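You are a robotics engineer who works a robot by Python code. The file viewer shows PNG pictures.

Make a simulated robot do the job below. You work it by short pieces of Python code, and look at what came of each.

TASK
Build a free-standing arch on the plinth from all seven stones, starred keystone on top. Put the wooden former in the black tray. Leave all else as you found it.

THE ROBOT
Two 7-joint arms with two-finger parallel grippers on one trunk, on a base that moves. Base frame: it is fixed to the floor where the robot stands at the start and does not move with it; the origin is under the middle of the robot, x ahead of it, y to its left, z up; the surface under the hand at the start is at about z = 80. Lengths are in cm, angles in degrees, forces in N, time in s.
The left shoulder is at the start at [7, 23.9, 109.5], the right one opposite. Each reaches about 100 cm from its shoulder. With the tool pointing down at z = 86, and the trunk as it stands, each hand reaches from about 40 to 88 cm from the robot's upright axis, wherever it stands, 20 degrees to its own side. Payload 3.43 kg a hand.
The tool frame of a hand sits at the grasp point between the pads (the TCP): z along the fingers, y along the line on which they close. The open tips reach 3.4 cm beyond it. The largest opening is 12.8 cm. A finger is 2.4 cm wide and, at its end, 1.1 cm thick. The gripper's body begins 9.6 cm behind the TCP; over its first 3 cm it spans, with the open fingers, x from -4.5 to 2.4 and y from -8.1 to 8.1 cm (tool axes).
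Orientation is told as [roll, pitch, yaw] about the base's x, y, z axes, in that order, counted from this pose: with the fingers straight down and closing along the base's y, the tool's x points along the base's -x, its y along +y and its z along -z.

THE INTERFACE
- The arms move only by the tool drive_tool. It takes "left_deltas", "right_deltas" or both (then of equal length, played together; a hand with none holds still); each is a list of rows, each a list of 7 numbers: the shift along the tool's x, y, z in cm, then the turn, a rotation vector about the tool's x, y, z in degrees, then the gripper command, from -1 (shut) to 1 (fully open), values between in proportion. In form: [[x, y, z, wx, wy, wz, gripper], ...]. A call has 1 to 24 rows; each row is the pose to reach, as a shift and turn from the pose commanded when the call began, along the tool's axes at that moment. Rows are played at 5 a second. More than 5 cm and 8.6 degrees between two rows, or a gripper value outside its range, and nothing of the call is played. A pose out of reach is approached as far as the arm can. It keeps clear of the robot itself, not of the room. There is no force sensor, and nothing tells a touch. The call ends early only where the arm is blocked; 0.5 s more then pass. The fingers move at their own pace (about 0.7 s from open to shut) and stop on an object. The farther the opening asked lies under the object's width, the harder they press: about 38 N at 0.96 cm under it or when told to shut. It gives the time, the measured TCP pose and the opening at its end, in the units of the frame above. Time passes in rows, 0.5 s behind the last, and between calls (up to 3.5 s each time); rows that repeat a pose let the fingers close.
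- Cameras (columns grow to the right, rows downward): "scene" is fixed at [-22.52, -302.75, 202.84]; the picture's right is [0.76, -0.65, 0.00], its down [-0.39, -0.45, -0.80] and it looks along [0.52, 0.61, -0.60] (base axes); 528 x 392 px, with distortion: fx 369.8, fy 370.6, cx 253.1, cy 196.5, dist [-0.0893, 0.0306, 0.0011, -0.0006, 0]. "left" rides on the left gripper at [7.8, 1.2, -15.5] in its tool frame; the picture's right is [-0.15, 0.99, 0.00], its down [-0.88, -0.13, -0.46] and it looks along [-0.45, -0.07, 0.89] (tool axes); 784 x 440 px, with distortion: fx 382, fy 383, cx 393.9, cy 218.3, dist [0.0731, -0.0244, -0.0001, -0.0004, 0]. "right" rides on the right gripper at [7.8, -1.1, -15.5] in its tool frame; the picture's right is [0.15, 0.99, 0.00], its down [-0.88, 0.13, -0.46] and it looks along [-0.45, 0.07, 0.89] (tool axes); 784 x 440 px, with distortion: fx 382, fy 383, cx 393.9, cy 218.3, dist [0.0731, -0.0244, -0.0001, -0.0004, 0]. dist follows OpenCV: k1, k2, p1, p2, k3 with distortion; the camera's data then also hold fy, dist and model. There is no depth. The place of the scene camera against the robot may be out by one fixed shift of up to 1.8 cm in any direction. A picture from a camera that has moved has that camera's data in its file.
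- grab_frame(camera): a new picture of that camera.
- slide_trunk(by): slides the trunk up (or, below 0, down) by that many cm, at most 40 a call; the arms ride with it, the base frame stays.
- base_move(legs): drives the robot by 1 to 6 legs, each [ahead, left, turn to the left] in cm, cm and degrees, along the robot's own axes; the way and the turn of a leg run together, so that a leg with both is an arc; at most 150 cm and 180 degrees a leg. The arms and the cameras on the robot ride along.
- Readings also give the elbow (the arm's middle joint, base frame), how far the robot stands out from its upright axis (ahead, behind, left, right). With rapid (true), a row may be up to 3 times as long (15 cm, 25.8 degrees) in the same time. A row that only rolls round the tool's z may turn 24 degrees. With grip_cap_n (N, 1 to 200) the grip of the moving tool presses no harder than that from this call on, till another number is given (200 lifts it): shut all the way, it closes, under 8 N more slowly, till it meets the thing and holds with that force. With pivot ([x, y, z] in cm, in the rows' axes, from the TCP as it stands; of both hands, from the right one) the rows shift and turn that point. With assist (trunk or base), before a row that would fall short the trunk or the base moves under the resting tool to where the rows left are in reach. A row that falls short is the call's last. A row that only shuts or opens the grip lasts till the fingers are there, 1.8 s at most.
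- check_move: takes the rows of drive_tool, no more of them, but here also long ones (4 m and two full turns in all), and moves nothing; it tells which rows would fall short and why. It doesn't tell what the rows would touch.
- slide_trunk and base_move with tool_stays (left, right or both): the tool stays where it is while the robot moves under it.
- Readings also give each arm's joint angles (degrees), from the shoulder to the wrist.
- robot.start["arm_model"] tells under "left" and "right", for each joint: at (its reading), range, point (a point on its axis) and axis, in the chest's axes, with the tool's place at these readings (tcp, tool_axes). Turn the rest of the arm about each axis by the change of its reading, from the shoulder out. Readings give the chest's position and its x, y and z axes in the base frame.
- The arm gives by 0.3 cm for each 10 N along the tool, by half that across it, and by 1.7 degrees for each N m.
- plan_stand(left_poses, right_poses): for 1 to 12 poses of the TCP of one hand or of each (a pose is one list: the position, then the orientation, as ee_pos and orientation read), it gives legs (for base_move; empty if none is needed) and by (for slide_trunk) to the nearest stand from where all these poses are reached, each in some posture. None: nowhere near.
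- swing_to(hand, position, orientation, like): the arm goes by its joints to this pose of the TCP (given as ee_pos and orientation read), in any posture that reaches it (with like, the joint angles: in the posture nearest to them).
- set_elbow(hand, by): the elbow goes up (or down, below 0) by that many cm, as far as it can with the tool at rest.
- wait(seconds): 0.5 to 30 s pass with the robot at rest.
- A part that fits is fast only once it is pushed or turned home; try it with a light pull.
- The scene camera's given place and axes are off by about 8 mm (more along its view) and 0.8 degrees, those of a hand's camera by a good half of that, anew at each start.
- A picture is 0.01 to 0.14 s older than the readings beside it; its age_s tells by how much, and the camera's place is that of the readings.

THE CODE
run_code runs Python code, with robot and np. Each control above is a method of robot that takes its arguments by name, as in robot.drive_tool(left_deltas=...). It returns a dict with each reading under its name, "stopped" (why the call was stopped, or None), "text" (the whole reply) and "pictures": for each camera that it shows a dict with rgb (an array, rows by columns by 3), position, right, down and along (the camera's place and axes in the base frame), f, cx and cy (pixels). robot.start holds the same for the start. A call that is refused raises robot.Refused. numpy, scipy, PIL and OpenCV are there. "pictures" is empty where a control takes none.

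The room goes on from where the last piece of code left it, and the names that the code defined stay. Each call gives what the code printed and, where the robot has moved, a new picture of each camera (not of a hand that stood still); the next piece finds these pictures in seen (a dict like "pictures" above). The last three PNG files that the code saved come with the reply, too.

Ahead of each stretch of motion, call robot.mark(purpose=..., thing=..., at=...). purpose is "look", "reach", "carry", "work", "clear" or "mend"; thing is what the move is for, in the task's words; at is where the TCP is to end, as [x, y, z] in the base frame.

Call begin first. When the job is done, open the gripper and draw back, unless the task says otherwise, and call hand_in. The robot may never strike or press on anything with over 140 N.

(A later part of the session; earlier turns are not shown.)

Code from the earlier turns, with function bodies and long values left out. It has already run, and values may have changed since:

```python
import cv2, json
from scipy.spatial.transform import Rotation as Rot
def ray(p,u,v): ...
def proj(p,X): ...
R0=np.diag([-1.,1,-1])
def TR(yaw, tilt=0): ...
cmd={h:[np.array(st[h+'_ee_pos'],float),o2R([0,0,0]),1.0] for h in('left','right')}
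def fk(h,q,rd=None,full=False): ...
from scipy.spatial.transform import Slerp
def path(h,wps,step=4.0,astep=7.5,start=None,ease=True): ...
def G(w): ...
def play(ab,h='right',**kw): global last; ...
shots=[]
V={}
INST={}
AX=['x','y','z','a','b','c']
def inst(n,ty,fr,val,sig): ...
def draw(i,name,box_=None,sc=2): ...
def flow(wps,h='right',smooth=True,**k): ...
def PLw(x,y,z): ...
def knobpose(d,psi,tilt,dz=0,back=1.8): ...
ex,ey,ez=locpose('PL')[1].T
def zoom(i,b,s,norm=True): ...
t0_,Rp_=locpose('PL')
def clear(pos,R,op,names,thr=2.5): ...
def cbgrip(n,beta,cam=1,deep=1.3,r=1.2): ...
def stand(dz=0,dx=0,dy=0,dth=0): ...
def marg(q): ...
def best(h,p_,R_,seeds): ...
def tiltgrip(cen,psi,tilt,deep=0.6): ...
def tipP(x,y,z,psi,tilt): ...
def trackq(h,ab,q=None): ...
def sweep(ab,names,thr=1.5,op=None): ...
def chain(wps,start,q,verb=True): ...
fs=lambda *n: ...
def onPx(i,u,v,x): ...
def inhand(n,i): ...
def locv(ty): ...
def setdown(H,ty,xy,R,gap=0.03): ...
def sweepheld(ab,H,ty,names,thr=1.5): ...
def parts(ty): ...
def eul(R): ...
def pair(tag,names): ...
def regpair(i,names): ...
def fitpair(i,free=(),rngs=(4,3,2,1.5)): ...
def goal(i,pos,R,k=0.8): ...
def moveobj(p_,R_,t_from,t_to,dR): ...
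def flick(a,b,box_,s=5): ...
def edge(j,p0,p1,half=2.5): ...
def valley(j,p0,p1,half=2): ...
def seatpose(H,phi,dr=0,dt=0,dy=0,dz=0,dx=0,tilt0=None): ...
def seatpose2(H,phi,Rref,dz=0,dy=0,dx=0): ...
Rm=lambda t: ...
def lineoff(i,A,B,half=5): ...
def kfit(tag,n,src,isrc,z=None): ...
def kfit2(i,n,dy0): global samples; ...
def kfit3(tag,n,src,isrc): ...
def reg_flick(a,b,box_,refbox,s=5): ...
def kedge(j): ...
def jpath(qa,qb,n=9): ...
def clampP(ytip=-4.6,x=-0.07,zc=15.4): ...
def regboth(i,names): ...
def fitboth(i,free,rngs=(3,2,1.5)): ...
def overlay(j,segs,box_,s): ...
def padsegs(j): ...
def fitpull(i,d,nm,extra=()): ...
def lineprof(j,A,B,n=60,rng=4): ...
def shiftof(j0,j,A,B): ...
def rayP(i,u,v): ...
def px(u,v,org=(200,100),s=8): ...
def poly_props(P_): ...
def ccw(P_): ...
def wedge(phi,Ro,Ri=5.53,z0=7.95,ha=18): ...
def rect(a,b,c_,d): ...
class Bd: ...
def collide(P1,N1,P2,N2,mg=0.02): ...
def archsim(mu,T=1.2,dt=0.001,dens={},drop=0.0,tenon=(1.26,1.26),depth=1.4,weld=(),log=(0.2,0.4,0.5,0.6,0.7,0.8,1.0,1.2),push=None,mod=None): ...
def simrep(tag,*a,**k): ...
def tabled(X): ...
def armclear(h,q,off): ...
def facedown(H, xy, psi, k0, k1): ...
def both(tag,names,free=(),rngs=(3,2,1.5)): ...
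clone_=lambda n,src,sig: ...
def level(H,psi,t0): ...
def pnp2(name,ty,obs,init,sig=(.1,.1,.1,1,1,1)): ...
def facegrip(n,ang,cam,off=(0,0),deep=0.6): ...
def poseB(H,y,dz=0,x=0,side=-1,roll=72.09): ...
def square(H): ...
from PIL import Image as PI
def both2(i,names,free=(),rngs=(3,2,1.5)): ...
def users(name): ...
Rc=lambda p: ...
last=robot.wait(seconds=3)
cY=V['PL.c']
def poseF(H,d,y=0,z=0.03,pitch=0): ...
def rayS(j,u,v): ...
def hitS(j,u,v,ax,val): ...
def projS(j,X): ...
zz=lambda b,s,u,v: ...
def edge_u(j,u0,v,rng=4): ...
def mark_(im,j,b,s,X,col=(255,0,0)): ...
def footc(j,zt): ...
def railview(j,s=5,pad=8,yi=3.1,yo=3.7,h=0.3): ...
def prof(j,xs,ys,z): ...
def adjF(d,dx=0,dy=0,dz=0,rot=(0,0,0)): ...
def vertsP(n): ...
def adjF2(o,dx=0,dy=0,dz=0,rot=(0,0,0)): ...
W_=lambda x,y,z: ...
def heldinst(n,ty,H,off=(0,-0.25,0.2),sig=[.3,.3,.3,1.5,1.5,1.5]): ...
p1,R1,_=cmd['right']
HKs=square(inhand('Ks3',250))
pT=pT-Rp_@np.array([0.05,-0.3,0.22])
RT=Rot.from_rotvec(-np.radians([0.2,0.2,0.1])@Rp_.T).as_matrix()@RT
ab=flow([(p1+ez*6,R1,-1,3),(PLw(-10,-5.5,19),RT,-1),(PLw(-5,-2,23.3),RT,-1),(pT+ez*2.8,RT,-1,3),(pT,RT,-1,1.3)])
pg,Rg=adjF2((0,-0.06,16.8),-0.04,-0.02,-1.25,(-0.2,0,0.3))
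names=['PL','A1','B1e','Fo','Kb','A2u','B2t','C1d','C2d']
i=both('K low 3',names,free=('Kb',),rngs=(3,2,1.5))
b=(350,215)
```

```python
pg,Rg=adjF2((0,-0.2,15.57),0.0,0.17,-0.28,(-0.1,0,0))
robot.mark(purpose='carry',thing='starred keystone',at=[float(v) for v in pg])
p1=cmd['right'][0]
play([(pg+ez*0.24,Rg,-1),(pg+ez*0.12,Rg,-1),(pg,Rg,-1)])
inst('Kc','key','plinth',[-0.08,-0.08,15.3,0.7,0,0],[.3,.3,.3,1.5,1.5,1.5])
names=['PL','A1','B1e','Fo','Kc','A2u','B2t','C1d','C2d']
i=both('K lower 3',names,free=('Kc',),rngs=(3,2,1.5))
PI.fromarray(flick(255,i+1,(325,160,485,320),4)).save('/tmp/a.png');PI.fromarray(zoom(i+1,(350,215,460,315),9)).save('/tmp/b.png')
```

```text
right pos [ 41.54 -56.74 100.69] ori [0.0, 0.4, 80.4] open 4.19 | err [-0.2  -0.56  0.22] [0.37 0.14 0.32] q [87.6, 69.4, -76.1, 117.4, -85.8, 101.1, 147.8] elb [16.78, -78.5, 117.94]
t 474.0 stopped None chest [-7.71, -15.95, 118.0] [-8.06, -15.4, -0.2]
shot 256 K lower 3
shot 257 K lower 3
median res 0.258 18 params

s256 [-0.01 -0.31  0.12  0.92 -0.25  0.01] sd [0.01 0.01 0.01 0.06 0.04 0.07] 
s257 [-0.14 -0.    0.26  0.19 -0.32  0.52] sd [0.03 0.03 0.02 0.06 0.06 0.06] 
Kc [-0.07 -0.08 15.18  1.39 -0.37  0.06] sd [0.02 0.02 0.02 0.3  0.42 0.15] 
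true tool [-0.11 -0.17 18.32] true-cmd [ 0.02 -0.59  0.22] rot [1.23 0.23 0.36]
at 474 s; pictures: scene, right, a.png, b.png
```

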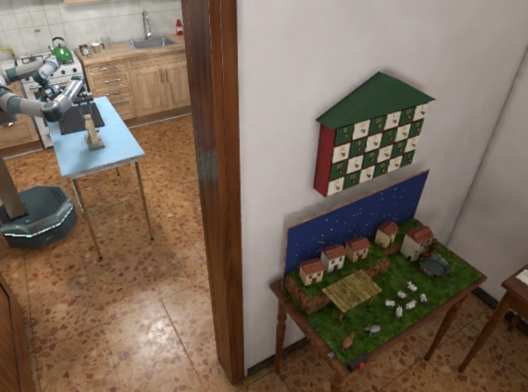

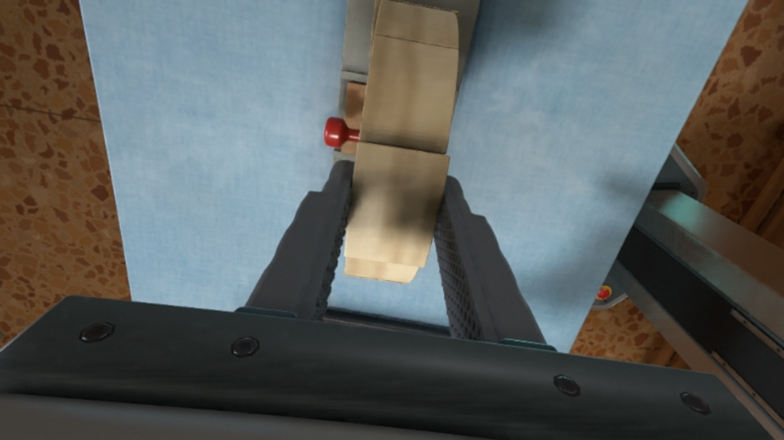

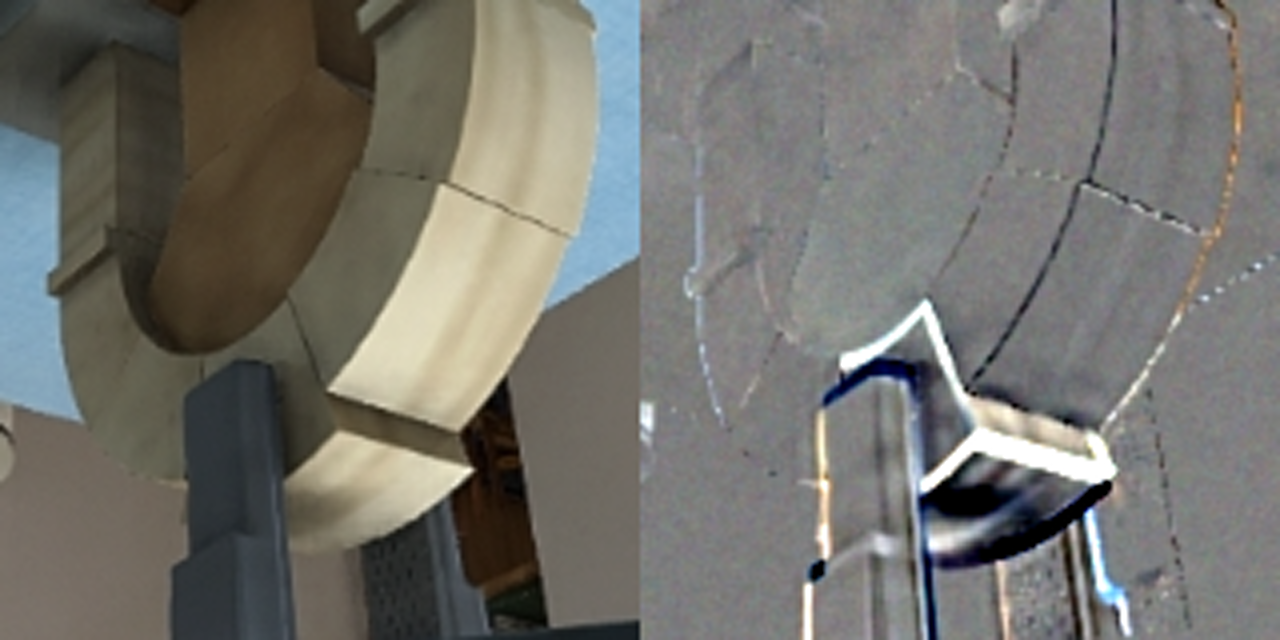

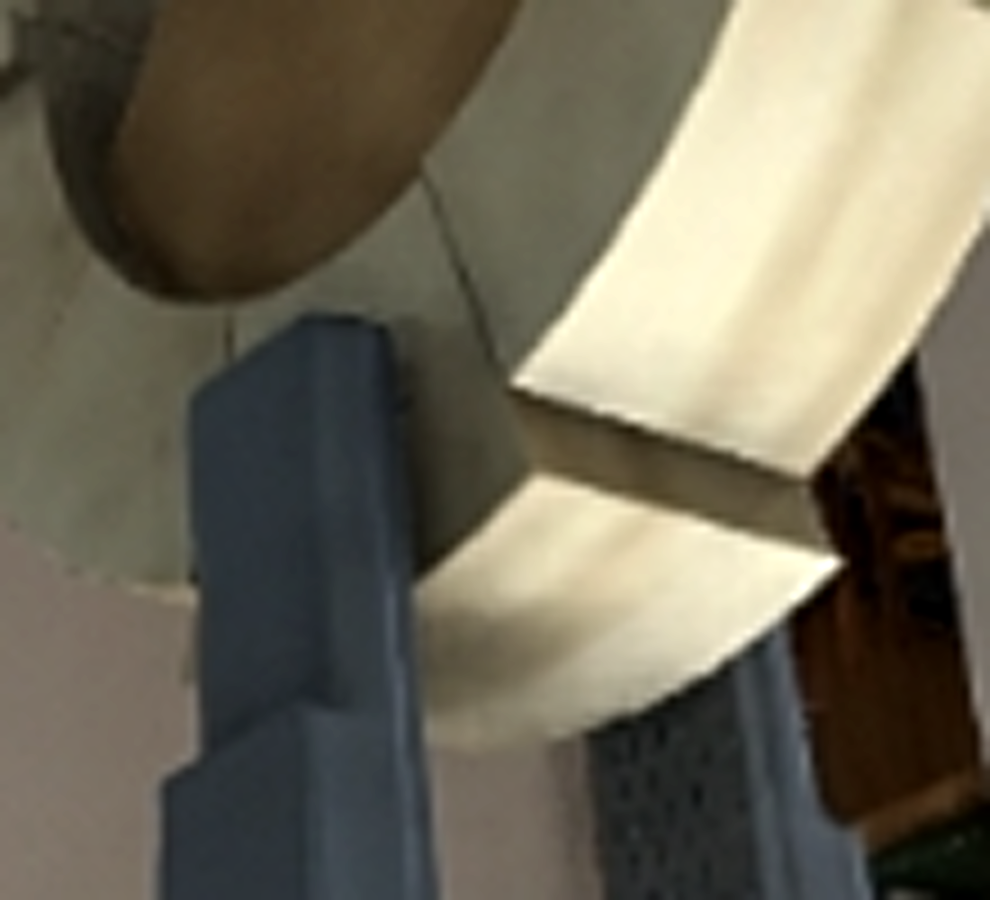

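```python
for n,v in INST.items():
    if v['ty'] in('vous','key') and n+'.z' in V and V[n+'.z']>9 and abs(V[n+'.x'])<2:
        js=[j for j,s in enumerate(shots) if n in s.get('inst',[])]
        print(n,v['ty'],np.round([V[n+'.'+k] for k in AX],2),js[:1],js[-1:],shots[js[0]].get('tag') if js else '')
```

```text
B1 vous [ -0.07   6.79  10.19 -71.87  -0.01   0.15] [22] [65] V1 released
B2 vous [ 0.05 -6.74 10.2  71.97 -0.01 -0.25] [27] [65] V2 released
C2 vous [ 0.01 -4.17 13.79 36.65  0.27 -0.14] [33] [42] V4 released
C1 vous [ -0.07   4.1   13.75 -35.98   0.07  -0.01] [38] [42] V3 released
KA key [-0.1   0.04 14.93  0.05  0.08 -0.23] [43] [47] K released
C1s vous [ -0.07   4.16  13.62 -35.51   0.2   -0.48] [43] [47] K released
C2s vous [ 0.01 -4.19 13.64 34.95  0.03  0.3 ] [43] [47] K released
B1_48 vous [ -0.04   6.79  10.18 -71.89   0.17  -0.18] [48] [48] knob gripped
B2_48 vous [ 0.08 -6.78 10.27 72.49 -0.08  0.06] [48] [48] knob gripped
C1s_48 vous [  0.     4.19  13.68 -34.9   -0.02  -0.99] [48] [48] knob gripped
C2s_48 vous [ 0.07 -4.2  13.76 34.34  0.2   0.63] [48] [48] knob gripped
KA_48 key [-0.05  0.01 14.95 -0.3   0.17 -0.12] [48] [48] knob gripped
B1_49 vous [ -0.05   6.81  10.2  -72.01   0.17  -0.01] [49] [49] pull 0.7
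B2_49 vous [ 0.17 -6.82 10.27 72.54  1.43 -2.04] [49] [49] pull 0.7
C1s_49 vous [  0.27   4.2   13.7  -34.53   0.13  -0.73] [49] [49] pull 0.7
C2s_49 vous [ 0.31 -4.21 13.84 34.09  0.39  0.33] [49] [49] pull 0.7
KA_49 key [ 0.24 -0.01 15.02 -0.32  0.25 -0.18] [49] [49] pull 0.7
C1s_50 vous [  0.34   4.19  13.66 -34.54  -0.07  -0.43] [50] [50] lowered
C2s_50 vous [ 0.44 -4.21 13.87 34.23  0.38  0.28] [50] [50] lowered
KA_50 key [ 0.36 -0.03 14.99 -0.22  0.11 -0.09] [50] [50] lowered
C1s_51 vous [  0.35   4.21  13.65 -34.88   0.03  -0.3 ] [51] [51] settled
C2s_51 vous [ 0.44 -4.22 13.89 34.45  0.33  0.29] [51] [51] settled
KA_51 key [ 0.35 -0.05 15.   -0.25  0.03 -0.05] [51] [51] settled
C1s_52 vous [  0.37   4.23  13.64 -35.26   0.23  -0.66] [52] [52] light grip
C2s_52 vous [ 0.44 -4.22 13.9  34.68  0.35  0.12] [52] [52] light grip
KA_52 key [ 0.34 -0.06 14.99 -0.49  0.05 -0.29] [52] [52] light grip
C1s_53 vous [  0.37   4.24  13.64 -35.38   0.23  -0.65] [53] [53] light pull
C2s_53 vous [ 0.44 -4.22 13.9  34.82  0.41  0.24] [53] [53] light pull
KA_53 key [ 0.34 -0.06 15.   -0.66  0.07 -0.23] [53] [53] light pull
C1s_54 vous [  0.42   4.25  13.62 -35.71   0.49  -0.98] [54] [54] light pull 2
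C2s_54 vous [ 0.49 -4.22 13.91 34.99  0.32  0.38] [54] [54] light pull 2
KA_54 key [ 0.37 -0.04 14.98 -0.8   0.12 -0.46] [54] [54] light pull 2
C1s_55 vous [  0.4    4.25  13.63 -35.66   0.42  -0.58] [55] [55] recentred
C2s_55 vous [ 0.46 -4.19 13.96 34.84  0.29  0.06] [55] [55] recentred
KA_55 key [ 0.37 -0.05 14.99 -0.7   0.03 -0.5 ] [55] [55] recentred
C1s_56 vous [  0.4    4.23  13.66 -35.59   0.36  -0.4 ] [56] [56] regripped
C2s_56 vous [ 0.47 -4.19 13.96 34.86  0.44  0.03] [56] [56] regripped
KA_56 key [ 0.37 -0.05 14.98 -0.79  0.04 -0.31] [56] [56] regripped
C1s_57 vous [ -0.06   4.17  13.69 -34.59  -0.3   -0.81] [57] [57] ridden back
C2s_57 vous [-0.01 -4.24 13.8  34.69 -0.7   0.83] [57] [57] ridden back
KA_57 key [-0.12 -0.01 14.97 -0.7  -0.25 -0.2 ] [57] [57] ridden back
C1s_58 vous [  0.34   4.2   13.66 -34.73   0.04  -0.57] [58] [58] flat pull
C2s_58 vous [ 0.37 -4.19 13.7  34.74  0.39  0.06] [58] [58] flat pull
KA_58 key [ 0.32 -0.01 14.97 -0.51  0.22 -0.11] [58] [58] flat pull
C1s_59 vous [  0.06   4.22  13.64 -34.92  -0.22  -0.46] [59] [61] back, open
C2s_59 vous [ 0.05 -4.17 13.75 34.53  0.31  0.06] [59] [61] back, open
KA_59 key [-0.04  0.   14.95 -0.4  -0.02 -0.02] [59] [61] back, open
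C1s_62 vous [  0.05   4.17  13.66 -34.07  -0.3   -0.59] [62] [62] left across
C2s_62 vous [ 0.09 -4.24 13.8  34.72 -0.03  0.16] [62] [62] left across
KA_62 key [-0.06  0.05 14.95 -0.42  0.37 -0.15] [62] [62] left across
C1s_63 vous [  0.03   4.19  13.65 -34.82  -0.28   0.88] [63] [63] stop set
C2s_63 vous [ 0.1  -4.23 13.82 34.59 -0.37  0.21] [63] [63] stop set
KA_63 key [-0.06  0.02 14.96 -0.39  0.35 -0.11] [63] [63] stop set
C1s_64 vous [  0.03   4.2   13.66 -34.78  -0.3   -0.24] [64] [64] gripped with stop
C2s_64 vous [ 0.09 -4.23 13.81 34.59 -0.22  0.17] [64] [64] gripped with stop
KA_64 key [-0.06  0.01 14.95 -0.27  0.34  0.07] [64] [64] gripped with stop
C1s_65 vous [  0.73   4.19  13.68 -34.92  -0.05  -0.53] [65] [65] pull with stop
C2s_65 vous [-0.01 -4.21 13.78 34.25  0.39  1.74] [65] [65] pull with stop
KA_65 key [-0.07  0.01 14.99 -0.24  0.39  0.24] [65] [65] pull with stop
B1t vous [  0.02   7.26  10.18 -72.     0.    -7.15] [68] [94] fallenR
B2t vous [ -0.05  -6.81  10.22 -72.63   0.02 180.36] [67] [257] fallenL
B2a vous [ 0.08 -6.99 10.38 72.53  0.37 -0.28] [87] [88] B2 squared
B2b vous [ 0.14 -6.74 10.22 72.64  0.3  -0.11] [89] [90] B2 seated
B2c vous [ 0.   -6.72 10.25 72.6   0.37 -0.19] [91] [92] B2 flush
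B2d vous [-0.06 -6.77 10.23 72.29  0.04 -0.15] [93] [158] B2 snug
B1a vous [  0.04   7.06  10.3  -72.73   0.26  -0.02] [95] [96] B1 squared
B1b vous [ -0.01   6.59  10.05 -72.32   0.21  -0.46] [97] [101] B1 seated
B1d vous [ -0.03   6.83  10.24 -71.01  -0.2   -0.16] [103] [215] above Ca
C1a vous [  0.12   3.63  15.28 -35.94  -0.85  -0.29] [107] [237] C1 over
C1b vous [ -0.05   3.99  13.8  -38.45  -0.7   -1.24] [109] [239] C1 on seat
C1c vous [ -0.07   4.08  13.7  -35.54  -0.25   0.3 ] [111] [251] C1 on seat 2
C1d vous [ -0.12   4.13  13.77 -34.73  -0.23   0.62] [113] [257] above Cb
C2a vous [  0.07  -4.33  14.8  -35.25   0.3  179.51] [117] [245] C2 over
C2b vous [ -0.    -4.38  13.86 -35.77  -0.39 179.93] [119] [247] C2 on seat
C2c vous [ -0.07  -4.25  13.82 -37.56   0.22 180.26] [121] [251] C2 flush
C2d vous [ -0.06  -4.3   13.77 -37.25  -0.16 180.36] [123] [257] above K
Ka key [-0.02 -0.06 16.81  0.95  0.25 -0.23] [127] [253] K over
Kb key [-0.08 -0.23 15.57  0.88  0.07  0.27] [129] [255] K low
Kc key [-0.07 -0.08 15.18  1.39 -0.37  0.06] [131] [257] K lower
Kd key [ -0.1    0.01  15.36   0.46  -0.64 180.05] [133] [134] K lowest
Ke key [  -0.14    0.01   15.24    0.42   -0.69 -180.  ] [135] [136] K touch
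KA2 key [-0.03  0.04 15.04 -0.6   0.08  0.33] [137] [158] K released
B2e vous [  0.28  -6.87  11.2  -72.77  -0.31 179.56] [190] [191] B2 over
B2f vous [  0.03  -6.8   10.19 -72.81  -0.25 179.84] [192] [193] B2e pressed
B2g vous [  0.06  -7.37  10.18 -72.92  -0.33 179.88] [194] [195] B2e pulled
B2h vous [  0.02  -8.05  10.3  -72.97  -0.4  179.93] [196] [197] B2e pulled2
B2i vous [  0.01  -8.09  10.27 -73.02  -0.46 179.92] [198] [199] B2e held
B2j vous [ -0.04  -6.96  10.18 -72.6   -0.05 179.9 ] [200] [201] B2 back
B2k vous [ -0.04  -6.93  10.17 -72.11   0.26 180.54] [202] [215] pre knob 2
B2l vous [ -0.51  -6.99  10.19 -72.18   0.01 185.52] [216] [217] former d3.2
B1e vous [ -0.07   6.88  10.26 -71.67   0.12   0.11] [216] [257] former d3.2
B2m vous [ -0.91  -7.11  10.18 -72.15  -0.03 192.34] [218] [219] former d2.6
B2n vous [ -0.95  -7.04  10.2  -72.6   -0.15 192.12] [220] [221] above B2 again
B2o vous [ -0.92  -7.04  10.2  -72.65  -0.25 192.19] [222] [223] B2 regripped
B2q vous [  0.01  -7.2   10.54 -72.76   0.11 179.47] [226] [227] B2 over again
B2r vous [ -0.06  -6.92  10.22 -72.44  -0.12 180.11] [228] [229] B2 snug
B2s vous [ -0.03  -6.76  10.21 -72.76  -0.14 180.05] [230] [231] B2 snug2
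at 474 s; pictures: none, as the robot has not moved
```

```python
p1,R1,_=cmd['right']
robot.mark(purpose='clear',thing='starred keystone',at=[float(v) for v in p1])
play([(p1,R1,G(5.4))])
inst('Kf','key','plinth',[-0.08,-0.08,15.1,0.7,0,0],[.3,.3,.3,1.5,1.5,1.5])
names=['PL','A1','B1e','Fo','Kf','A2u','B2t','C1d','C2d']
i=both('K released 3',names,free=('Kf',),rngs=(3,2,1.5))
PI.fromarray(flick(257,i+1,(325,160,485,320),4)).save('/tmp/a.png');PI.fromarray(flick(256,i,(320,0,490,290),4)).save('/tmp/b.png')
```

```text
right pos [ 41.54 -56.75 100.68] ori [-0.4, 0.6, 80.4] open 5.38 | err [-0.2  -0.57  0.21] [ 0.11 -0.22  0.33] q [87.5, 69.4, -76.1, 117.7, -86.2, 101.0, 147.9] elb [16.78, -78.5, 117.94]
t 474.6 stopped None chest [-7.74, -15.93, 118.0] [-8.06, -15.4, -0.2]
shot 258 K released 3
shot 259 K released 3
median res 0.232 18 params

s258 [-0.03 -0.31  0.04  0.8  -0.14 -0.1 ] sd [0.01 0.01 0.01 0.05 0.03 0.06] 
s259 [-0.14  0.    0.27  0.21 -0.31  0.5 ] sd [0.03 0.03 0.02 0.06 0.06 0.06] 
Kf [-0.05 -0.11 15.14  0.54 -0.71 -0.1 ] sd [0.02 0.02 0.02 0.27 0.39 0.14] 
true tool [-0.1  -0.17 18.31] true-cmd [ 0.04 -0.59  0.21] rot [ 0.94 -0.16  0.37]
at 475 s; pictures: scene, right, a.png, b.png
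```

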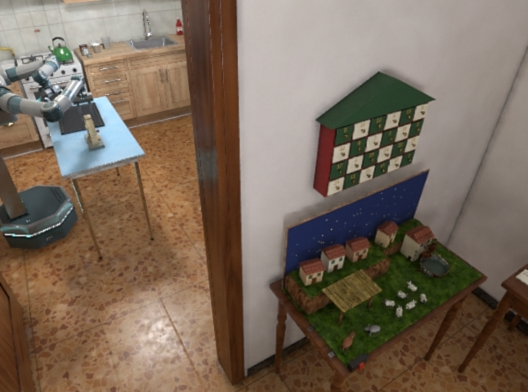

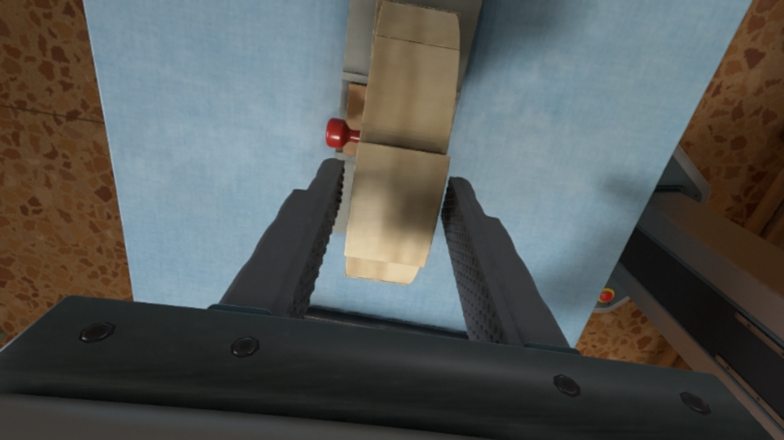

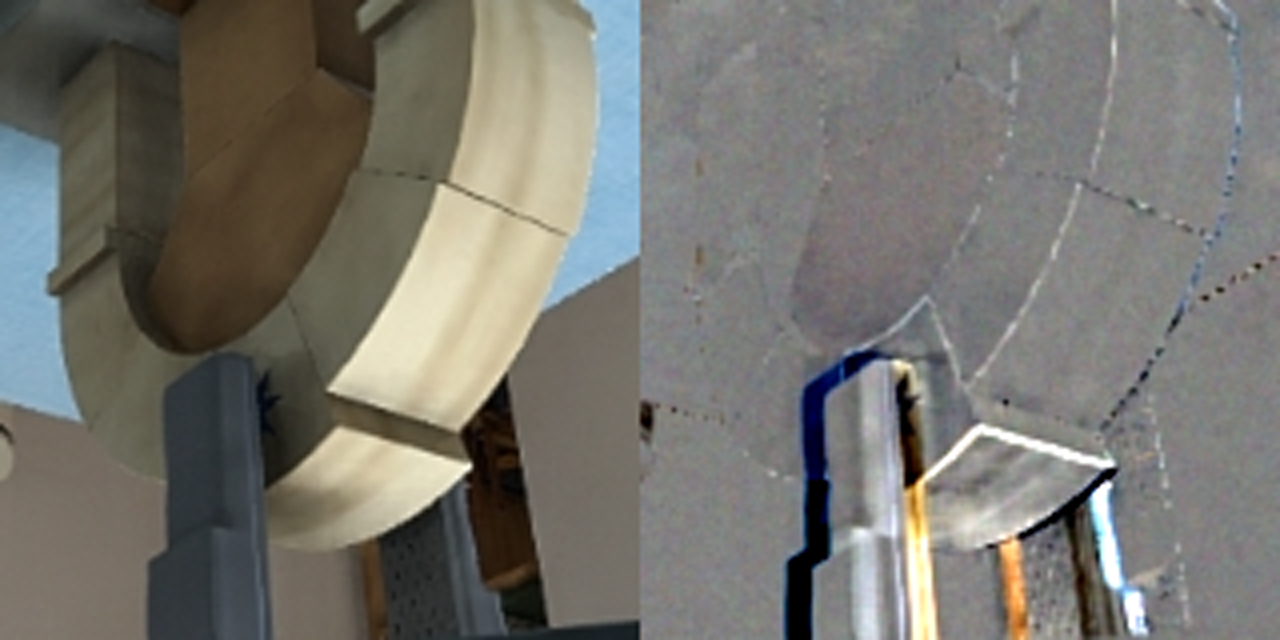

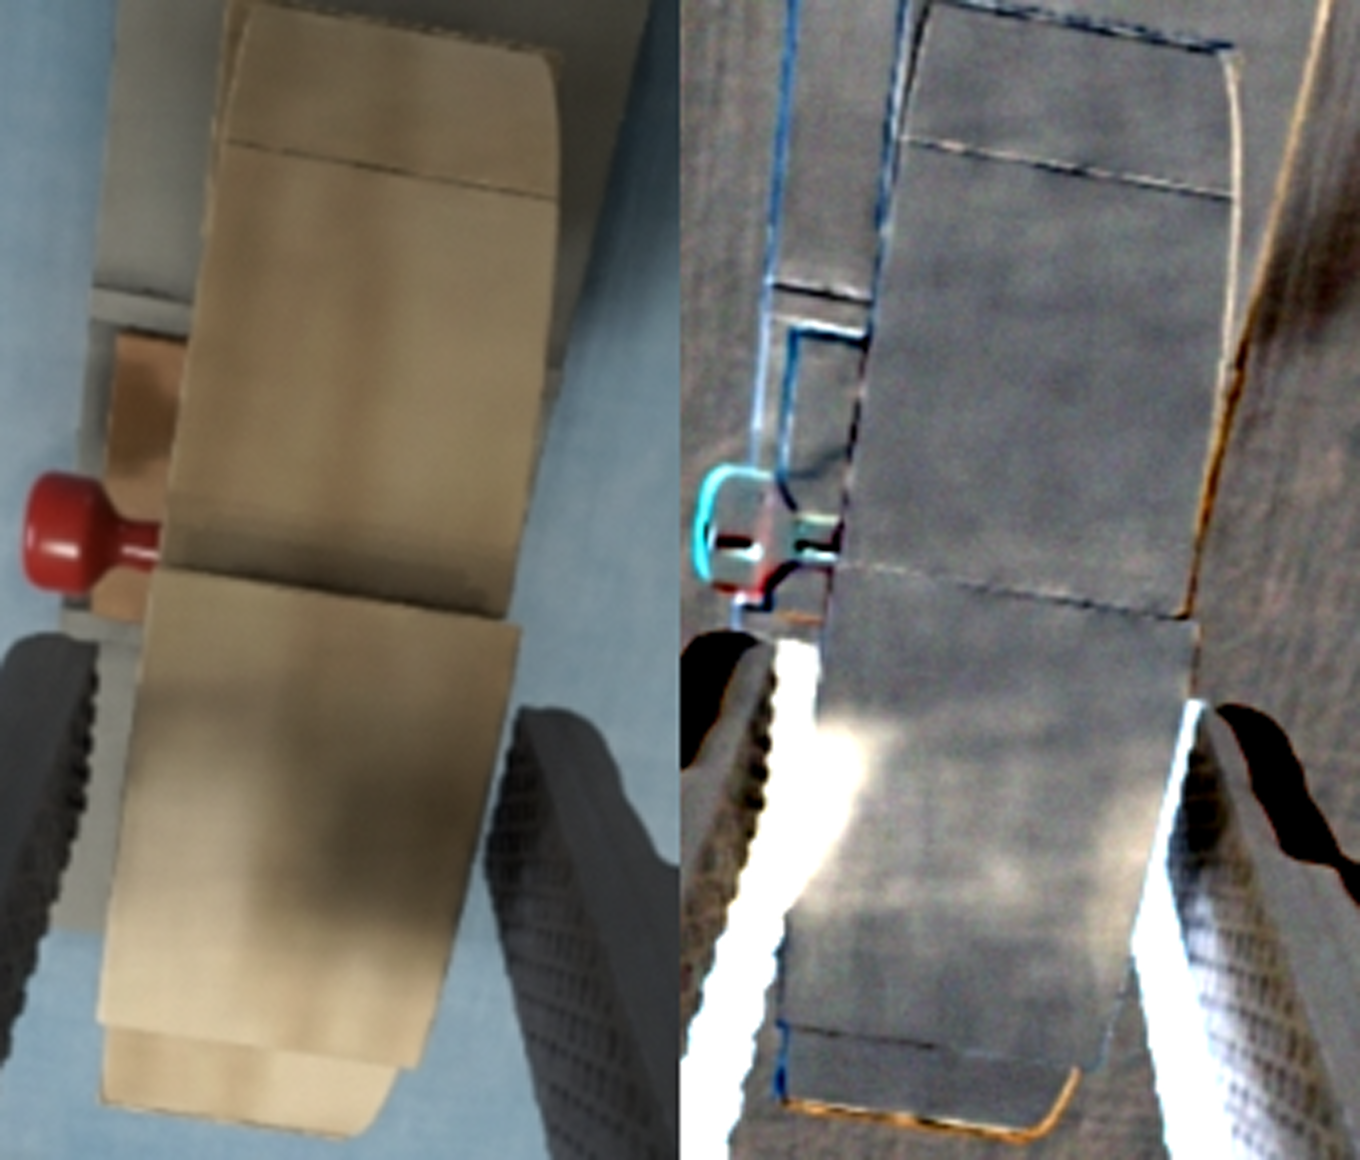

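```python
print(last['left_joint angles'],last['left_opening'],last['left_elbow'],last['right_elbow'],cmd['left'][2])
ql=np.array(last['left_joint angles'])
def tipP(x,y,z,R_): return PLw(x,y,z)-R_[:,2]*3.4
for dyaw,tl in((0,60),(-12,60),(-20,60),(-12,52),(0,52)):
    RL=TR(cY+dyaw,tl)
    abl=flow([(tipP(-11,6,11,RL),TR(cY+dyaw-15,tl-12),0),(tipP(-7,1,4.5,RL),RL,-1),(tipP(-3.6,0,2.6,RL),RL,-1,2)],h='left')
    abp=path('left',[(tipP(1.9,0.1,2.1,RL),RL,-1,1)],start=abl[-1])
    o=trackq('left',abl+abp,ql);print(dyaw,tl,len(abl),'err',round(max(e for _,e in o),2),o[len(abl)-1][0].round(0),o[-1][0].round(0),fk('left',o[-1][0],full=True)[2][3].round(0))
    sweep(abl+abp,['A1','B1e','A2u','B2t','PL','C2d','C1d','Kf'],3)
print(robot.start['arm_model']['left']['range'])
```

```text
[97.6, -7.2, -84.0, 116.1, -109.5, 80.8, -108.8] 12.76 [40.38, -0.42, 124.13] [16.78, -78.5, 117.94] 1.0
0 60 13 err 8.95 [  69.  -23. -103.   94. -164.   95.  -77.] [  70.  -23. -102.   87. -164.   89.  -79.] [ 34. -11. 104.]
clearances {'fing/PL': (1.06, 18)}
-12 60 12 err 5.59 [  71.  -23. -105.   95. -164.   89.  -81.] [  72.  -23. -104.   87. -164.   82.  -83.] [ 35. -11. 105.]
clearances {'fing/PL': (1.06, 17), 'fing/A1': (1.81, 17), 'fing/B1e': (2.04, 17), 'fing/C1d': (2.93, 17), 'body/C1d': (2.96, 17)}
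-20 60 12 err 3.44 [  73.  -23. -107.   95. -164.   84.  -83.] [  73.  -23. -107.   87. -164.   76.  -85.] [ 35. -11. 106.]
clearances {'fing/PL': (1.06, 17), 'fing/A1': (1.06, 17), 'fing/B1e': (1.32, 17), 'fing/C1d': (2.46, 17), 'body/B1e': (2.03, 17), 'body/C1d': (2.13, 17), 'body/A1': (2.52, 17)}
-12 52 12 err 4.36 [  65.  -23.  -98.   92. -164.   90.  -90.] [  65.  -23.  -96.   84. -164.   84.  -93.] [ 33. -12. 102.]
clearances {'fing/PL': (1.15, 17), 'fing/A1': (1.79, 17), 'fing/B1e': (1.71, 17), 'fing/C1d': (2.05, 17), 'body/B1e': (1.81, 17), 'body/C1d': (1.71, 17), 'body/Kf': (2.69, 17)}
0 52 13 err 7.79 [  64.  -23.  -97.   92. -164.   96.  -83.] [  65.  -23.  -96.   85. -164.   90.  -86.] [ 33. -12. 102.]
clearances {'fing/PL': (1.15, 18), 'fing/B1e': (2.76, 18), 'fing/B2t': (2.92, 18), 'fing/C2d': (2.91, 18), 'fing/C1d': (2.81, 18)}
[[-66.0, 170.0], [-23.0, 147.0], [-147.0, 147.0], [2.0, 144.0], [-164.0, 164.0], [-115.0, 115.0], [-172.0, 172.0]]
at 475 s; pictures: none, as the robot has not moved
```

```python
qr=np.array(last['right_joint angles']);p1,R1,g1=cmd['right']
Ry_=lambda a:Rot.from_rotvec(np.radians(a)*ey).as_matrix()
opts={'camdown60':TR(cY,60),'camdown50':TR(cY,50),'side60':Ry_(-60)@TR(79.9,0),'side50':Ry_(-50)@TR(79.9,0),'camup60':TR(cY+180,-60),'camup50':TR(cY+180,-50),'camup45':TR(cY+180,-45)}
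plans={}
for nm,RL in opts.items():
    sl=Slerp([0,1],Rot.from_matrix([R1,RL]))
    abl=flow([(p1+ez*4,R1,g1,2.2),(PLw(-7,-2,22),sl(0.2).as_matrix(),-0.5),(tipP(-8,-1.5,11,sl(0.65).as_matrix()),sl(0.65).as_matrix(),-1),(tipP(-5.5,0,4.2,RL),RL,-1),(tipP(-3.6,0,2.6,RL),RL,-1,2)])
    abp=path('right',[(tipP(1.9,0.1,2.1,RL),RL,-1,1)],start=abl[-1]);plans[nm]=(abl,abp)
    o=trackq('right',abl+abp,qr);print(nm,(RL[:,2]@Rp_).round(2),len(abl),'err',round(max(e for _,e in o),2),'marg',round(min(marg(x) for x,_ in o)),o[len(abl)-1][0].round(0),o[-1][0].round(0),fk('right',o[len(abl)-1][0],full=True)[2][3].round(0))
    sweep(abl+abp,['A1','B1e','A2u','B2t','PL','C2d','C1d','Kf'],3)
```

```text
camdown60 [ 0.87  0.   -0.5 ] 21 err 5.63 marg 0 [  8.  81. -57. 144. -21. -69. 100.] [ 16.  77. -54. 142. -10. -70.  92.] [  2. -81. 109.]
clearances {'fing/C2d': (1.53, 0), 'fing/C1d': (0.63, 0), 'fing/Kf': (0.54, 0), 'fing/PL': (1.06, 26)}
camdown50 [ 0.77  0.   -0.64] 21 err 5.45 marg 0 [-59. 118.   3. 144. -12. -69. 131.] [-59. 126.   4. 142.  -6. -69. 137.] [ 18. -77. 126.]
clearances {'fing/C2d': (1.53, 0), 'fing/C1d': (0.63, 0), 'fing/Kf': (0.54, 0), 'fing/PL': (1.18, 26), 'fing/B1e': (2.68, 26), 'fing/B2t': (2.78, 26), 'body/B2t': (3.0, 26), 'body/C2d': (2.98, 26), 'body/C1d': (2.91, 26)}
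side60 [ 0.87 -0.   -0.5 ] 15 err 8.2 marg 0 [ 121.  109. -147.  144. -164.   48.  159.] [ 120.   93. -147.  142. -164.   54.  172.] [-10. -81. 110.]
clearances {'fing/C2d': (1.53, 0), 'fing/C1d': (0.63, 0), 'fing/Kf': (0.54, 0), 'fing/PL': (1.1, 20)}
side50 [ 0.77  0.   -0.64] 14 err 6.12 marg 0 [ -11.   23.   20.  144. -157.   86.  104.] [   1.    9.   24.  142. -164.   95.   89.] [ -6. -57.  79.]
clearances {'fing/C2d': (1.53, 0), 'fing/C1d': (0.63, 0), 'fing/Kf': (0.54, 0), 'fing/PL': (1.22, 19), 'body/C2d': (0.7, 19), 'body/C1d': (0.64, 19), 'body/Kf': (0.68, 19), 'fing/B1e': (2.99, 19), 'body/B1e': (2.56, 19)}
camup60 [ 0.87  0.   -0.5 ] 21 err 9.17 marg 0 [  11.  -23.   60.  144. -152.   92.  -48.] [  16.  -23.   55.  142. -162.   91.  -46.] [  9. -26.  79.]
clearances {'fing/C2d': (1.53, 0), 'fing/C1d': (0.63, 0), 'fing/Kf': (0.54, 0), 'fing/PL': (1.06, 26)}
camup50 [ 0.77  0.   -0.64] 20 err 7.28 marg 0 [ -10.   19.   22.  144. -157.   88.   10.] [   1.    9.   24.  142. -164.   95.   -2.] [ -5. -55.  78.]
clearances {'fing/C2d': (1.53, 0), 'fing/C1d': (0.63, 0), 'fing/Kf': (0.54, 0), 'fing/PL': (1.18, 25), 'fing/B1e': (2.68, 25), 'fing/B2t': (2.78, 25)}
camup45 [ 0.71  0.   -0.71] 20 err 6.12 marg 0 [  22.   83.  -53.  144. -164.   67.   85.] [  26.   78.  -51.  141. -160.   72.   80.] [  4. -82. 112.]
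clearances {'fing/C2d': (1.53, 0), 'fing/C1d': (0.63, 0), 'fing/Kf': (0.54, 0), 'fing/PL': (1.25, 25), 'fing/B1e': (2.38, 25), 'fing/B2t': (2.48, 25), 'cam/Kf': (2.82, 25)}
at 475 s; pictures: none, as the robot has not moved
```

```python
obs=['A1','B1e','A2u','B2t','PL','C2d','C1d','Kf']
res=[]
def spin(R_,a): return R_@Rot.from_euler('z',a,degrees=True).as_matrix()
for h,q_,dys in(('right',qr,(10,20,30)),('left',ql,(-20,-30))):
    for dyaw in dys:
        for tl in(42,50,60):
            for sp in((0,-30,-60,30,60,90) if h=='right' else (0,-30,30,-60,60)):
                RL=spin(TR(cY+dyaw,tl),sp);yo=np.sign(dyaw)*0.6
                cl=min(list(clear(tipP(1.5,yo,2.3,RL),RL,0.0,obs[:4]+obs[5:],5).values())+[5])
                if cl<1.0: continue
                ab_=path(h,[(tipP(-9,-np.sign(dyaw)*3,9,RL),RL,-1),(tipP(-3.6,yo,2.6,RL),RL,-1),(tipP(1.5,yo,2.3,RL),RL,-1)],step=5,astep=12)
                o=trackq(h,ab_,q_);er=max(e for _,e in o[-3:])
                if er<1.5: print(h,dyaw,tl,sp,'cl',round(cl,1),'err',round(max(e for _,e in o),2),round(er,2),o[-3][0].round(0),o[-1][0].round(0))
```

```text
right 10 60 30 cl 2.6 err 5.34 1.14 [ 25.  88. -75. 144. -25. -58. 133.] [ 30.  85. -72. 140. -15. -56. 127.]
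right 10 60 60 cl 2.9 err 5.34 1.15 [ 41.  88. -92. 144. -25. -58. 164.] [ 46.  85. -89. 140. -16. -56. 159.]
right 20 50 30 cl 1.4 err 3.18 0.0 [  5.  95. -47. 143.  -3. -42. 119.] [  9.  89. -42. 137.  12. -41. 105.]
right 20 60 30 cl 1.8 err 2.52 0.0 [ 16.  93. -66. 142. -30. -44. 136.] [ 20.  89. -62. 136. -19. -39. 128.]
right 20 60 60 cl 2.0 err 2.52 0.0 [ 50.  93. -99. 142. -28. -43. 163.] [ 53.  89. -96. 136. -20. -39. 158.]
right 30 60 60 cl 1.1 err 0.16 0.0 [ 51.  96. -98. 137. -35. -26. 166.] [ 53.  92. -94. 131. -24. -23. 159.]
left -30 60 -60 cl 1.0 err 1.49 1.49 [  76.  -23. -110.   95. -164.   75.  -23.] [  77.  -23. -111.   87. -164.   68.  -24.]
at 475 s; pictures: none, as the robot has not moved
```

```python
print(robot.start['text'][:2500])
def o_of(R_): return [float(v) for v in np.degrees(Rot.from_matrix(R_@R0.T).as_euler('xyz'))]
print(o_of(cmd['right'][1]),last['right_orientation'])
RL=TR(cY,47)
ps=[[*map(float,tipP(-3.6,0,2.6,RL)),*o_of(RL)],[*map(float,tipP(1.5,0,2.3,RL)),*o_of(RL)]]
print(robot.plan_stand(right_poses=ps)['text'])
```

```text
time: 0.0
left_ee_pos: [69.19, -5.32, 109.0]
left_orientation: [0.2, 0.1, 0.1]
left_opening: 12.8
left_joint angles: [108.1, -1.7, -83.2, 50.6, -79.6, 105.9, -125.2]
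left_elbow: [47.47, 19.45, 123.02]
right_ee_pos: [39.14, -45.78, 105.77]
right_orientation: [0.1, 0.1, 0.1]
right_opening: 12.81
right_joint angles: [1.3, 113.5, 15.9, 122.4, -61.2, 90.9, -144.4]
right_elbow: [9.87, -62.72, 127.35]
trunk travel left (down, up): [-57.5, 36.5]
robot x, y, heading: [-0.11, 0.36, 0.1]
stands out: [74.6, 29.9, 29.9, 71.8]
chest position: [0.47, -0.22, 109.38]
chest axes: [[1.0, 0.0, -0.0035], [0.0, 1.0, 0.0021], [0.0035, -0.0021, 1.0]]
[-0.19966347735753504, 0.7457819809803898, 80.07471736018817] [-0.4, 0.6, 80.4]
legs: []
by: 10.0
at 475 s; pictures: scene
```

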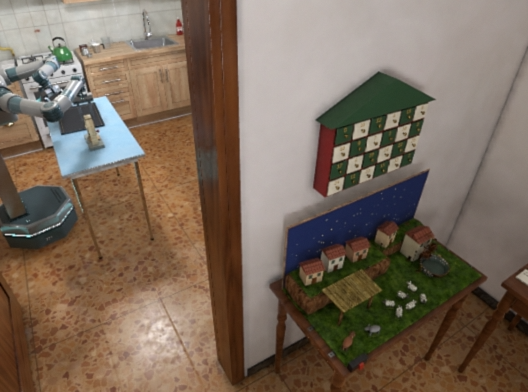

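```python
import copy
last0=last
def with_chest(dx,dz):
    global last
    last=dict(last0);last['chest position']=list(np.array(last0['chest position'])+[dx,0,dz])
for dx,dz in((0,12),(0,18),(-12,0),(-8,8)):
    with_chest(dx,dz)
    for dyaw,tl,sp in((0,47,0),(0,47,-45),(0,50,-75),(15,50,0),(15,50,-45),(15,55,-75),(0,47,180)):
        RL=spin(TR(cY+dyaw,tl),sp)
        cl=min(list(clear(tipP(1.5,0,2.3,RL),RL,0.0,obs[:4]+obs[5:],5).values())+[5])
        sl=Slerp([0,1],Rot.from_matrix([R1,RL]));st=(p1+[dx,0,dz],R1,0)
        ab_=path('right',[(PLw(-9,-3,21),sl(0.4).as_matrix(),-1),(tipP(-5.5,0,4.5,RL),RL,-1),(tipP(-3.6,0,2.6,RL),RL,-1),(tipP(1.5,0,2.3,RL),RL,-1)],start=st)
        o=trackq('right',ab_,qr);Q=np.array([x for x,_ in o])
        print(dx,dz,'|',dyaw,tl,sp,'cl',round(cl,1),'n',len(ab_),'err',round(max(e for _,e in o),2),'marg',round(min(marg(x) for x in Q)),o[-3][0].round(0),'maxstep',abs(np.diff(Q,axis=0)).max().round(0))
last=last0
```

```text
0 12 | 0 47 0 cl 2.4 n 17 err 14.45 marg 0 [ 147.  147. -147.  128. -123.   58.  172.] maxstep 68.0
0 12 | 0 47 -45 cl 0.0 n 13 err 13.46 marg 0 [ 148.  147. -147.  137. -134.   67.  146.] maxstep 62.0
0 12 | 0 50 -75 cl 0.5 n 12 err 12.92 marg 0 [ 110.  103. -147.  137. -161.   40.  172.] maxstep 62.0
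0 12 | 15 50 0 cl 1.5 n 16 err 10.79 marg 0 [ 147.  147. -147.  132. -123.   61.  172.] maxstep 60.0
0 12 | 15 50 -45 cl 0.1 n 12 err 11.31 marg 0 [ 112.  108. -147.  131. -143.   26.  172.] maxstep 54.0
0 12 | 15 55 -75 cl 1.5 n 12 err 10.18 marg 0 [ 107.   99. -147.  132. -164.   28.  170.] maxstep 46.0
0 12 | 0 47 180 cl 2.4 n 17 err 2.35 marg 0 [ -15.    1.   26.  136. -164.   76.   -9.] maxstep 76.0
0 18 | 0 47 0 cl 2.4 n 17 err 0.26 marg 0 [ -18.   -1.   25.  128. -164.   65.  168.] maxstep 83.0
0 18 | 0 47 -45 cl 0.0 n 14 err 0.26 marg 0 [ -18.   -1.   25.  128. -164.   65.  123.] maxstep 78.0
0 18 | 0 50 -75 cl 0.5 n 13 err 0.01 marg 0 [ -21.    1.   22.  127. -164.   59.   97.] maxstep 60.0
0 18 | 15 50 0 cl 1.5 n 16 err 14.05 marg 0 [ 145.  147. -147.  125. -118.   57.  164.] maxstep 62.0
0 18 | 15 50 -45 cl 0.1 n 13 err 13.64 marg 0 [ 104.   99. -147.  122. -138.   14.  172.] maxstep 144.0
0 18 | 15 55 -75 cl 1.5 n 13 err 0.01 marg 0 [ -32.   36.    4.  122. -164.   33.  125.] maxstep 88.0
0 18 | 0 47 180 cl 2.4 n 17 err 2.08 marg 0 [  -8.  -16.   40.  128. -161.   72.  -35.] maxstep 59.0
-12 0 | 0 47 0 cl 2.4 n 17 err 2.72 marg 0 [  12.    7.   25.  132. -164.   99.  172.] maxstep 45.0
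-12 0 | 0 47 -45 cl 0.0 n 13 err 0.0 marg 0 [   7.   40.   -3.  133. -160.   89.  170.] maxstep 50.0
-12 0 | 0 50 -75 cl 0.5 n 11 err 0.0 marg 0 [  16.   63.  -31.  134. -162.   75.  170.] maxstep 28.0
-12 0 | 15 50 0 cl 1.5 n 16 err 0.01 marg 0 [   8.   15.   24.  130. -150.   93.  170.] maxstep 65.0
-12 0 | 15 50 -45 cl 0.1 n 12 err 0.0 marg 0 [  -0.   56.   -5.  130. -147.   64.  169.] maxstep 56.0
-12 0 | 15 55 -75 cl 1.5 n 11 err 0.01 marg 0 [   8.   74.  -30.  131. -163.   49.  168.] maxstep 46.0
-12 0 | 0 47 180 cl 2.4 n 17 err 0.0 marg 4 [  70.   73.  -95.  133. -160.   68.   88.] maxstep 8.0
-8 8 | 0 47 0 cl 2.4 n 17 err 1.91 marg 0 [  -1.    4.   24.  131. -164.   85.  172.] maxstep 52.0
-8 8 | 0 47 -45 cl 0.0 n 13 err 0.77 marg 0 [  -7.   31.    4.  131. -164.   78.  161.] maxstep 42.0
-8 8 | 0 50 -75 cl 0.5 n 11 err 1.21 marg 0 [  -6.   12.   18.  131. -164.   78.  108.] maxstep 62.0
-8 8 | 15 50 0 cl 1.5 n 16 err 0.0 marg 0 [  -7.   16.   22.  128. -148.   76.  170.] maxstep 77.0
-8 8 | 15 50 -45 cl 0.1 n 12 err 0.01 marg 0 [ -13.   53.   -5.  128. -156.   54.  170.] maxstep 57.0
-8 8 | 15 55 -75 cl 1.5 n 11 err 0.01 marg 0 [ -17.   54.   -5.  128. -164.   46.  145.] maxstep 45.0
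-8 8 | 0 47 180 cl 2.4 n 17 err 0.77 marg 0 [  -7.   31.    4.  131. -164.   78.   26.] maxstep 67.0
at 475 s; pictures: none, as the robot has not moved
```

```python
def floorpt(j,u,v):
    p_=shots[j]['p'];d=ray(p_,u,v);c_=np.array(p_['position']);return (c_+d*(0-c_[2])/d[2]).round(1)
def ortho(js,xr=(-130,90),yr=(-140,120),s=4):
    xs=np.arange(xr[1],xr[0],-1/s);ys=np.arange(yr[1],yr[0],-1/s);X,Y_=np.meshgrid(xs,ys,indexing='ij');P_=np.c_[X.ravel(),Y_.ravel(),0*X.ravel()];outs=[]
    for j in js:
        p_=shots[j]['p'] if isinstance(j,int) else j;c_=(P_-p_['position'])@Rc(p_).T;ok=(c_[:,2]>1)&(np.hypot(c_[:,0],c_[:,1])<1.25*c_[:,2])
        uv=np.full((len(P_),2),-9.);uv[ok]=proj(p_,P_[ok]);im=cv2.remap(p_['rgb'],uv[:,0].reshape(X.shape).astype(np.float32),uv[:,1].reshape(X.shape).astype(np.float32),cv2.INTER_LINEAR)
        im=np.clip(im*1.5,0,255).astype(np.uint8)
        for cx,col in((-8,(0,255,0)),(-20,(255,0,0))): cv2.circle(im,(int((yr[1]+15.4)*s),int((xr[1]-cx)*s)),30*s,col,1)
        outs.append(im)
    return outs
o=ortho([222,240,236,seen['scene'],252,244],s=2)
PI.fromarray(np.vstack([np.hstack(o[:3]),np.hstack(o[3:])])).save('/tmp/a.png')
```

```text
at 475 s; pictures: a.png
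```

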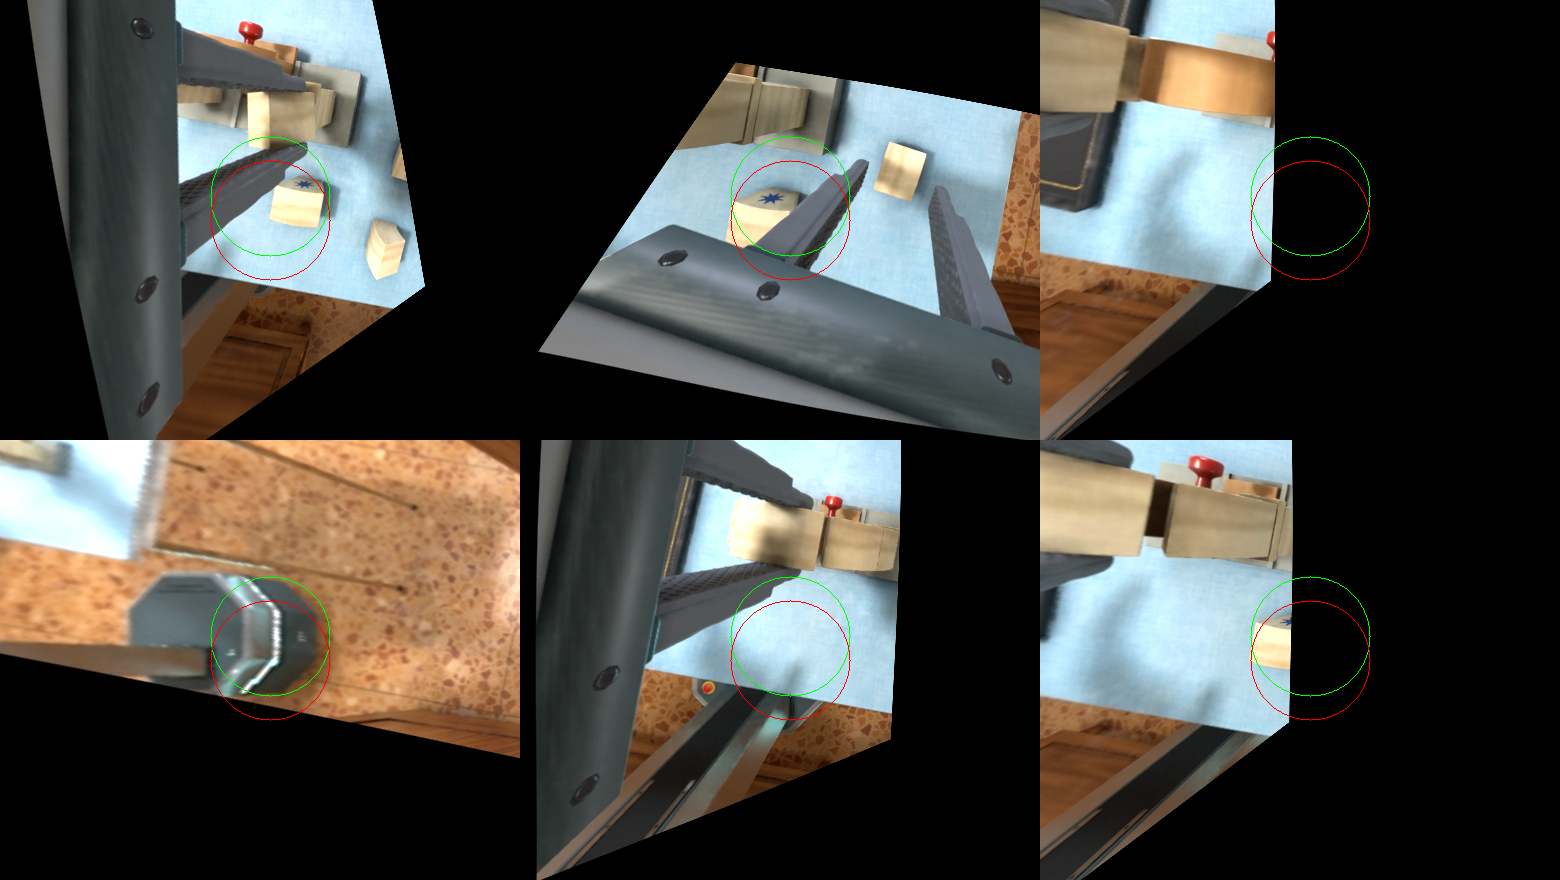

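```python
b0=np.array([*last0['robot x, y, heading'][:2],0])
def with_base(dx,dy,turn,dz=0):
    global last
    D=Rot.from_euler('z',turn,degrees=True).as_matrix();T_=lambda X:b0+D@(np.array(X)-b0)+[dx,dy,dz]
    last=dict(last0);last['chest position']=list(T_(last0['chest position']));last['chest axes']=[list(D@np.array(a)) for a in last0['chest axes']];return T_,D
for dx,dy,turn in((-8,0,0),(-10,0,0),(-6,0,-10),(0,0,-20),(-4,0,-15),(-6,6,0),(-6,5,-10)):
    T_,D=with_base(dx,dy,turn)
    for dyaw,tl in((0,46),(10,46),(18,48)):
        RL=spin(TR(cY+dyaw,tl),180)
        cl=min(list(clear(tipP(1.5,0.4,2.3,RL),RL,0.0,obs[:4]+obs[5:],5).values())+[5])
        st=(T_(p1+ez*4.5),D@R1,0);q_=trackq('right',[st],qr)[0][0];sl=Slerp([0,1],Rot.from_matrix([st[1],RL]))
        ab_=path('right',[(PLw(-10,-3,17),sl(0.45).as_matrix(),-1),(tipP(-5.5,0,4.5,RL),RL,-1),(tipP(-3.6,0,2.6,RL),RL,-1),(tipP(1.5,0,2.3,RL),RL,-1)],start=st)
        o=trackq('right',ab_,q_);Q=np.array([x for x,_ in o])
        pk_,Rk_=knobpose(4.1,cY+180,12)
        ab2_=path('right',[(tipP(-6,0,7,RL),RL,0),(PLw(-7,-2,22),TR(cY+180,-20),0),(PLw(8,0,22),Rk_,0),(pk_,Rk_,0),(pk_+ex*8+ez*4,Rk_,0),(np.array([48,-14,88.5]),TR(cY+180+20,12),0)],start=ab_[-1]);o2=trackq('right',ab2_,Q[-1])
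        print(dx,dy,turn,'|',dyaw,tl,'cl',round(cl,1),'err',round(max(e for _,e in o),2),'marg',round(min(marg(x) for x in Q)),o[-3][0].round(0),'step',abs(np.diff(Q,axis=0)).max().round(0),'| after err',round(max(e for _,e in o2),2),'marg',round(min(marg(x) for x,_ in o2)))
last=last0
```

```text
-8 0 0 | 0 46 cl 2.1 err 0.0 marg 0 [  68.   77.  -96.  139. -162.   70.   90.] step 7.0 | after err 0.62 marg 0
-8 0 0 | 10 46 cl 1.9 err 0.0 marg 1 [  67.   82.  -95.  137. -160.   56.   79.] step 6.0 | after err 0.0 marg 1
-8 0 0 | 18 48 cl 1.4 err 0.0 marg 1 [  66.   85.  -95.  134. -161.   45.   73.] step 6.0 | after err 0.0 marg 3
-10 0 0 | 0 46 cl 2.1 err 0.0 marg 3 [  69.   75.  -95.  136. -160.   69.   89.] step 6.0 | after err 0.2 marg 2
-10 0 0 | 10 46 cl 1.9 err 0.0 marg 4 [  68.   80.  -94.  134. -158.   56.   78.] step 6.0 | after err 0.2 marg 4
-10 0 0 | 18 48 cl 1.4 err 0.0 marg 4 [  67.   83.  -94.  132. -158.   44.   71.] step 6.0 | after err 0.2 marg 4
-6 0 -10 | 0 46 cl 2.1 err 0.0 marg 3 [  73.   64.  -98.  136. -159.   71.   87.] step 6.0 | after err 0.26 marg 2
-6 0 -10 | 10 46 cl 1.9 err 0.0 marg 4 [  71.   69.  -96.  134. -157.   59.   75.] step 6.0 | after err 0.26 marg 4
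-6 0 -10 | 18 48 cl 1.4 err 0.0 marg 4 [  70.   73.  -95.  132. -156.   47.   67.] step 6.0 | after err 0.26 marg 6
0 0 -20 | 0 46 cl 2.1 err 0.0 marg 1 [  76.   56. -103.  138. -161.   72.   87.] step 6.0 | after err 0.38 marg 0
0 0 -20 | 10 46 cl 1.9 err 0.0 marg 1 [  74.   61.  -99.  136. -157.   60.   74.] step 6.0 | after err 0.0 marg 1
0 0 -20 | 18 48 cl 1.4 err 0.0 marg 1 [  72.   65.  -98.  134. -156.   49.   65.] step 6.0 | after err 0.0 marg 3
-4 0 -15 | 0 46 cl 2.1 err 0.0 marg 3 [  75.   59. -100.  136. -159.   71.   86.] step 6.0 | after err 0.39 marg 2
-4 0 -15 | 10 46 cl 1.9 err 0.0 marg 4 [  73.   64.  -97.  134. -156.   59.   74.] step 6.0 | after err 0.39 marg 4
-4 0 -15 | 18 48 cl 1.4 err 0.0 marg 4 [  71.   68.  -97.  132. -155.   48.   65.] step 6.0 | after err 0.39 marg 6
-6 6 0 | 0 46 cl 2.1 err 0.0 marg 2 [  67.   87.  -96.  137. -162.   59.   86.] step 7.0 | after err 0.0 marg 1
-6 6 0 | 10 46 cl 1.9 err 0.0 marg 4 [  68.   91.  -97.  134. -158.   45.   74.] step 7.0 | after err 0.0 marg 2
-6 6 0 | 18 48 cl 1.4 err 0.0 marg 4 [  68.   93.  -98.  131. -157.   34.   66.] step 7.0 | after err 0.0 marg 1
-6 5 -10 | 0 46 cl 2.1 err 0.0 marg 7 [  71.   71.  -95.  132. -157.   63.   81.] step 6.0 | after err 1.4 marg 5
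-6 5 -10 | 10 46 cl 1.9 err 0.0 marg 8 [  70.   75.  -93.  130. -153.   50.   68.] step 6.0 | after err 1.4 marg 6
-6 5 -10 | 18 48 cl 1.4 err 0.0 marg 8 [  68.   78.  -93.  127. -150.   39.   59.] step 6.0 | after err 1.4 marg 6
at 475 s; pictures: none, as the robot has not moved
```

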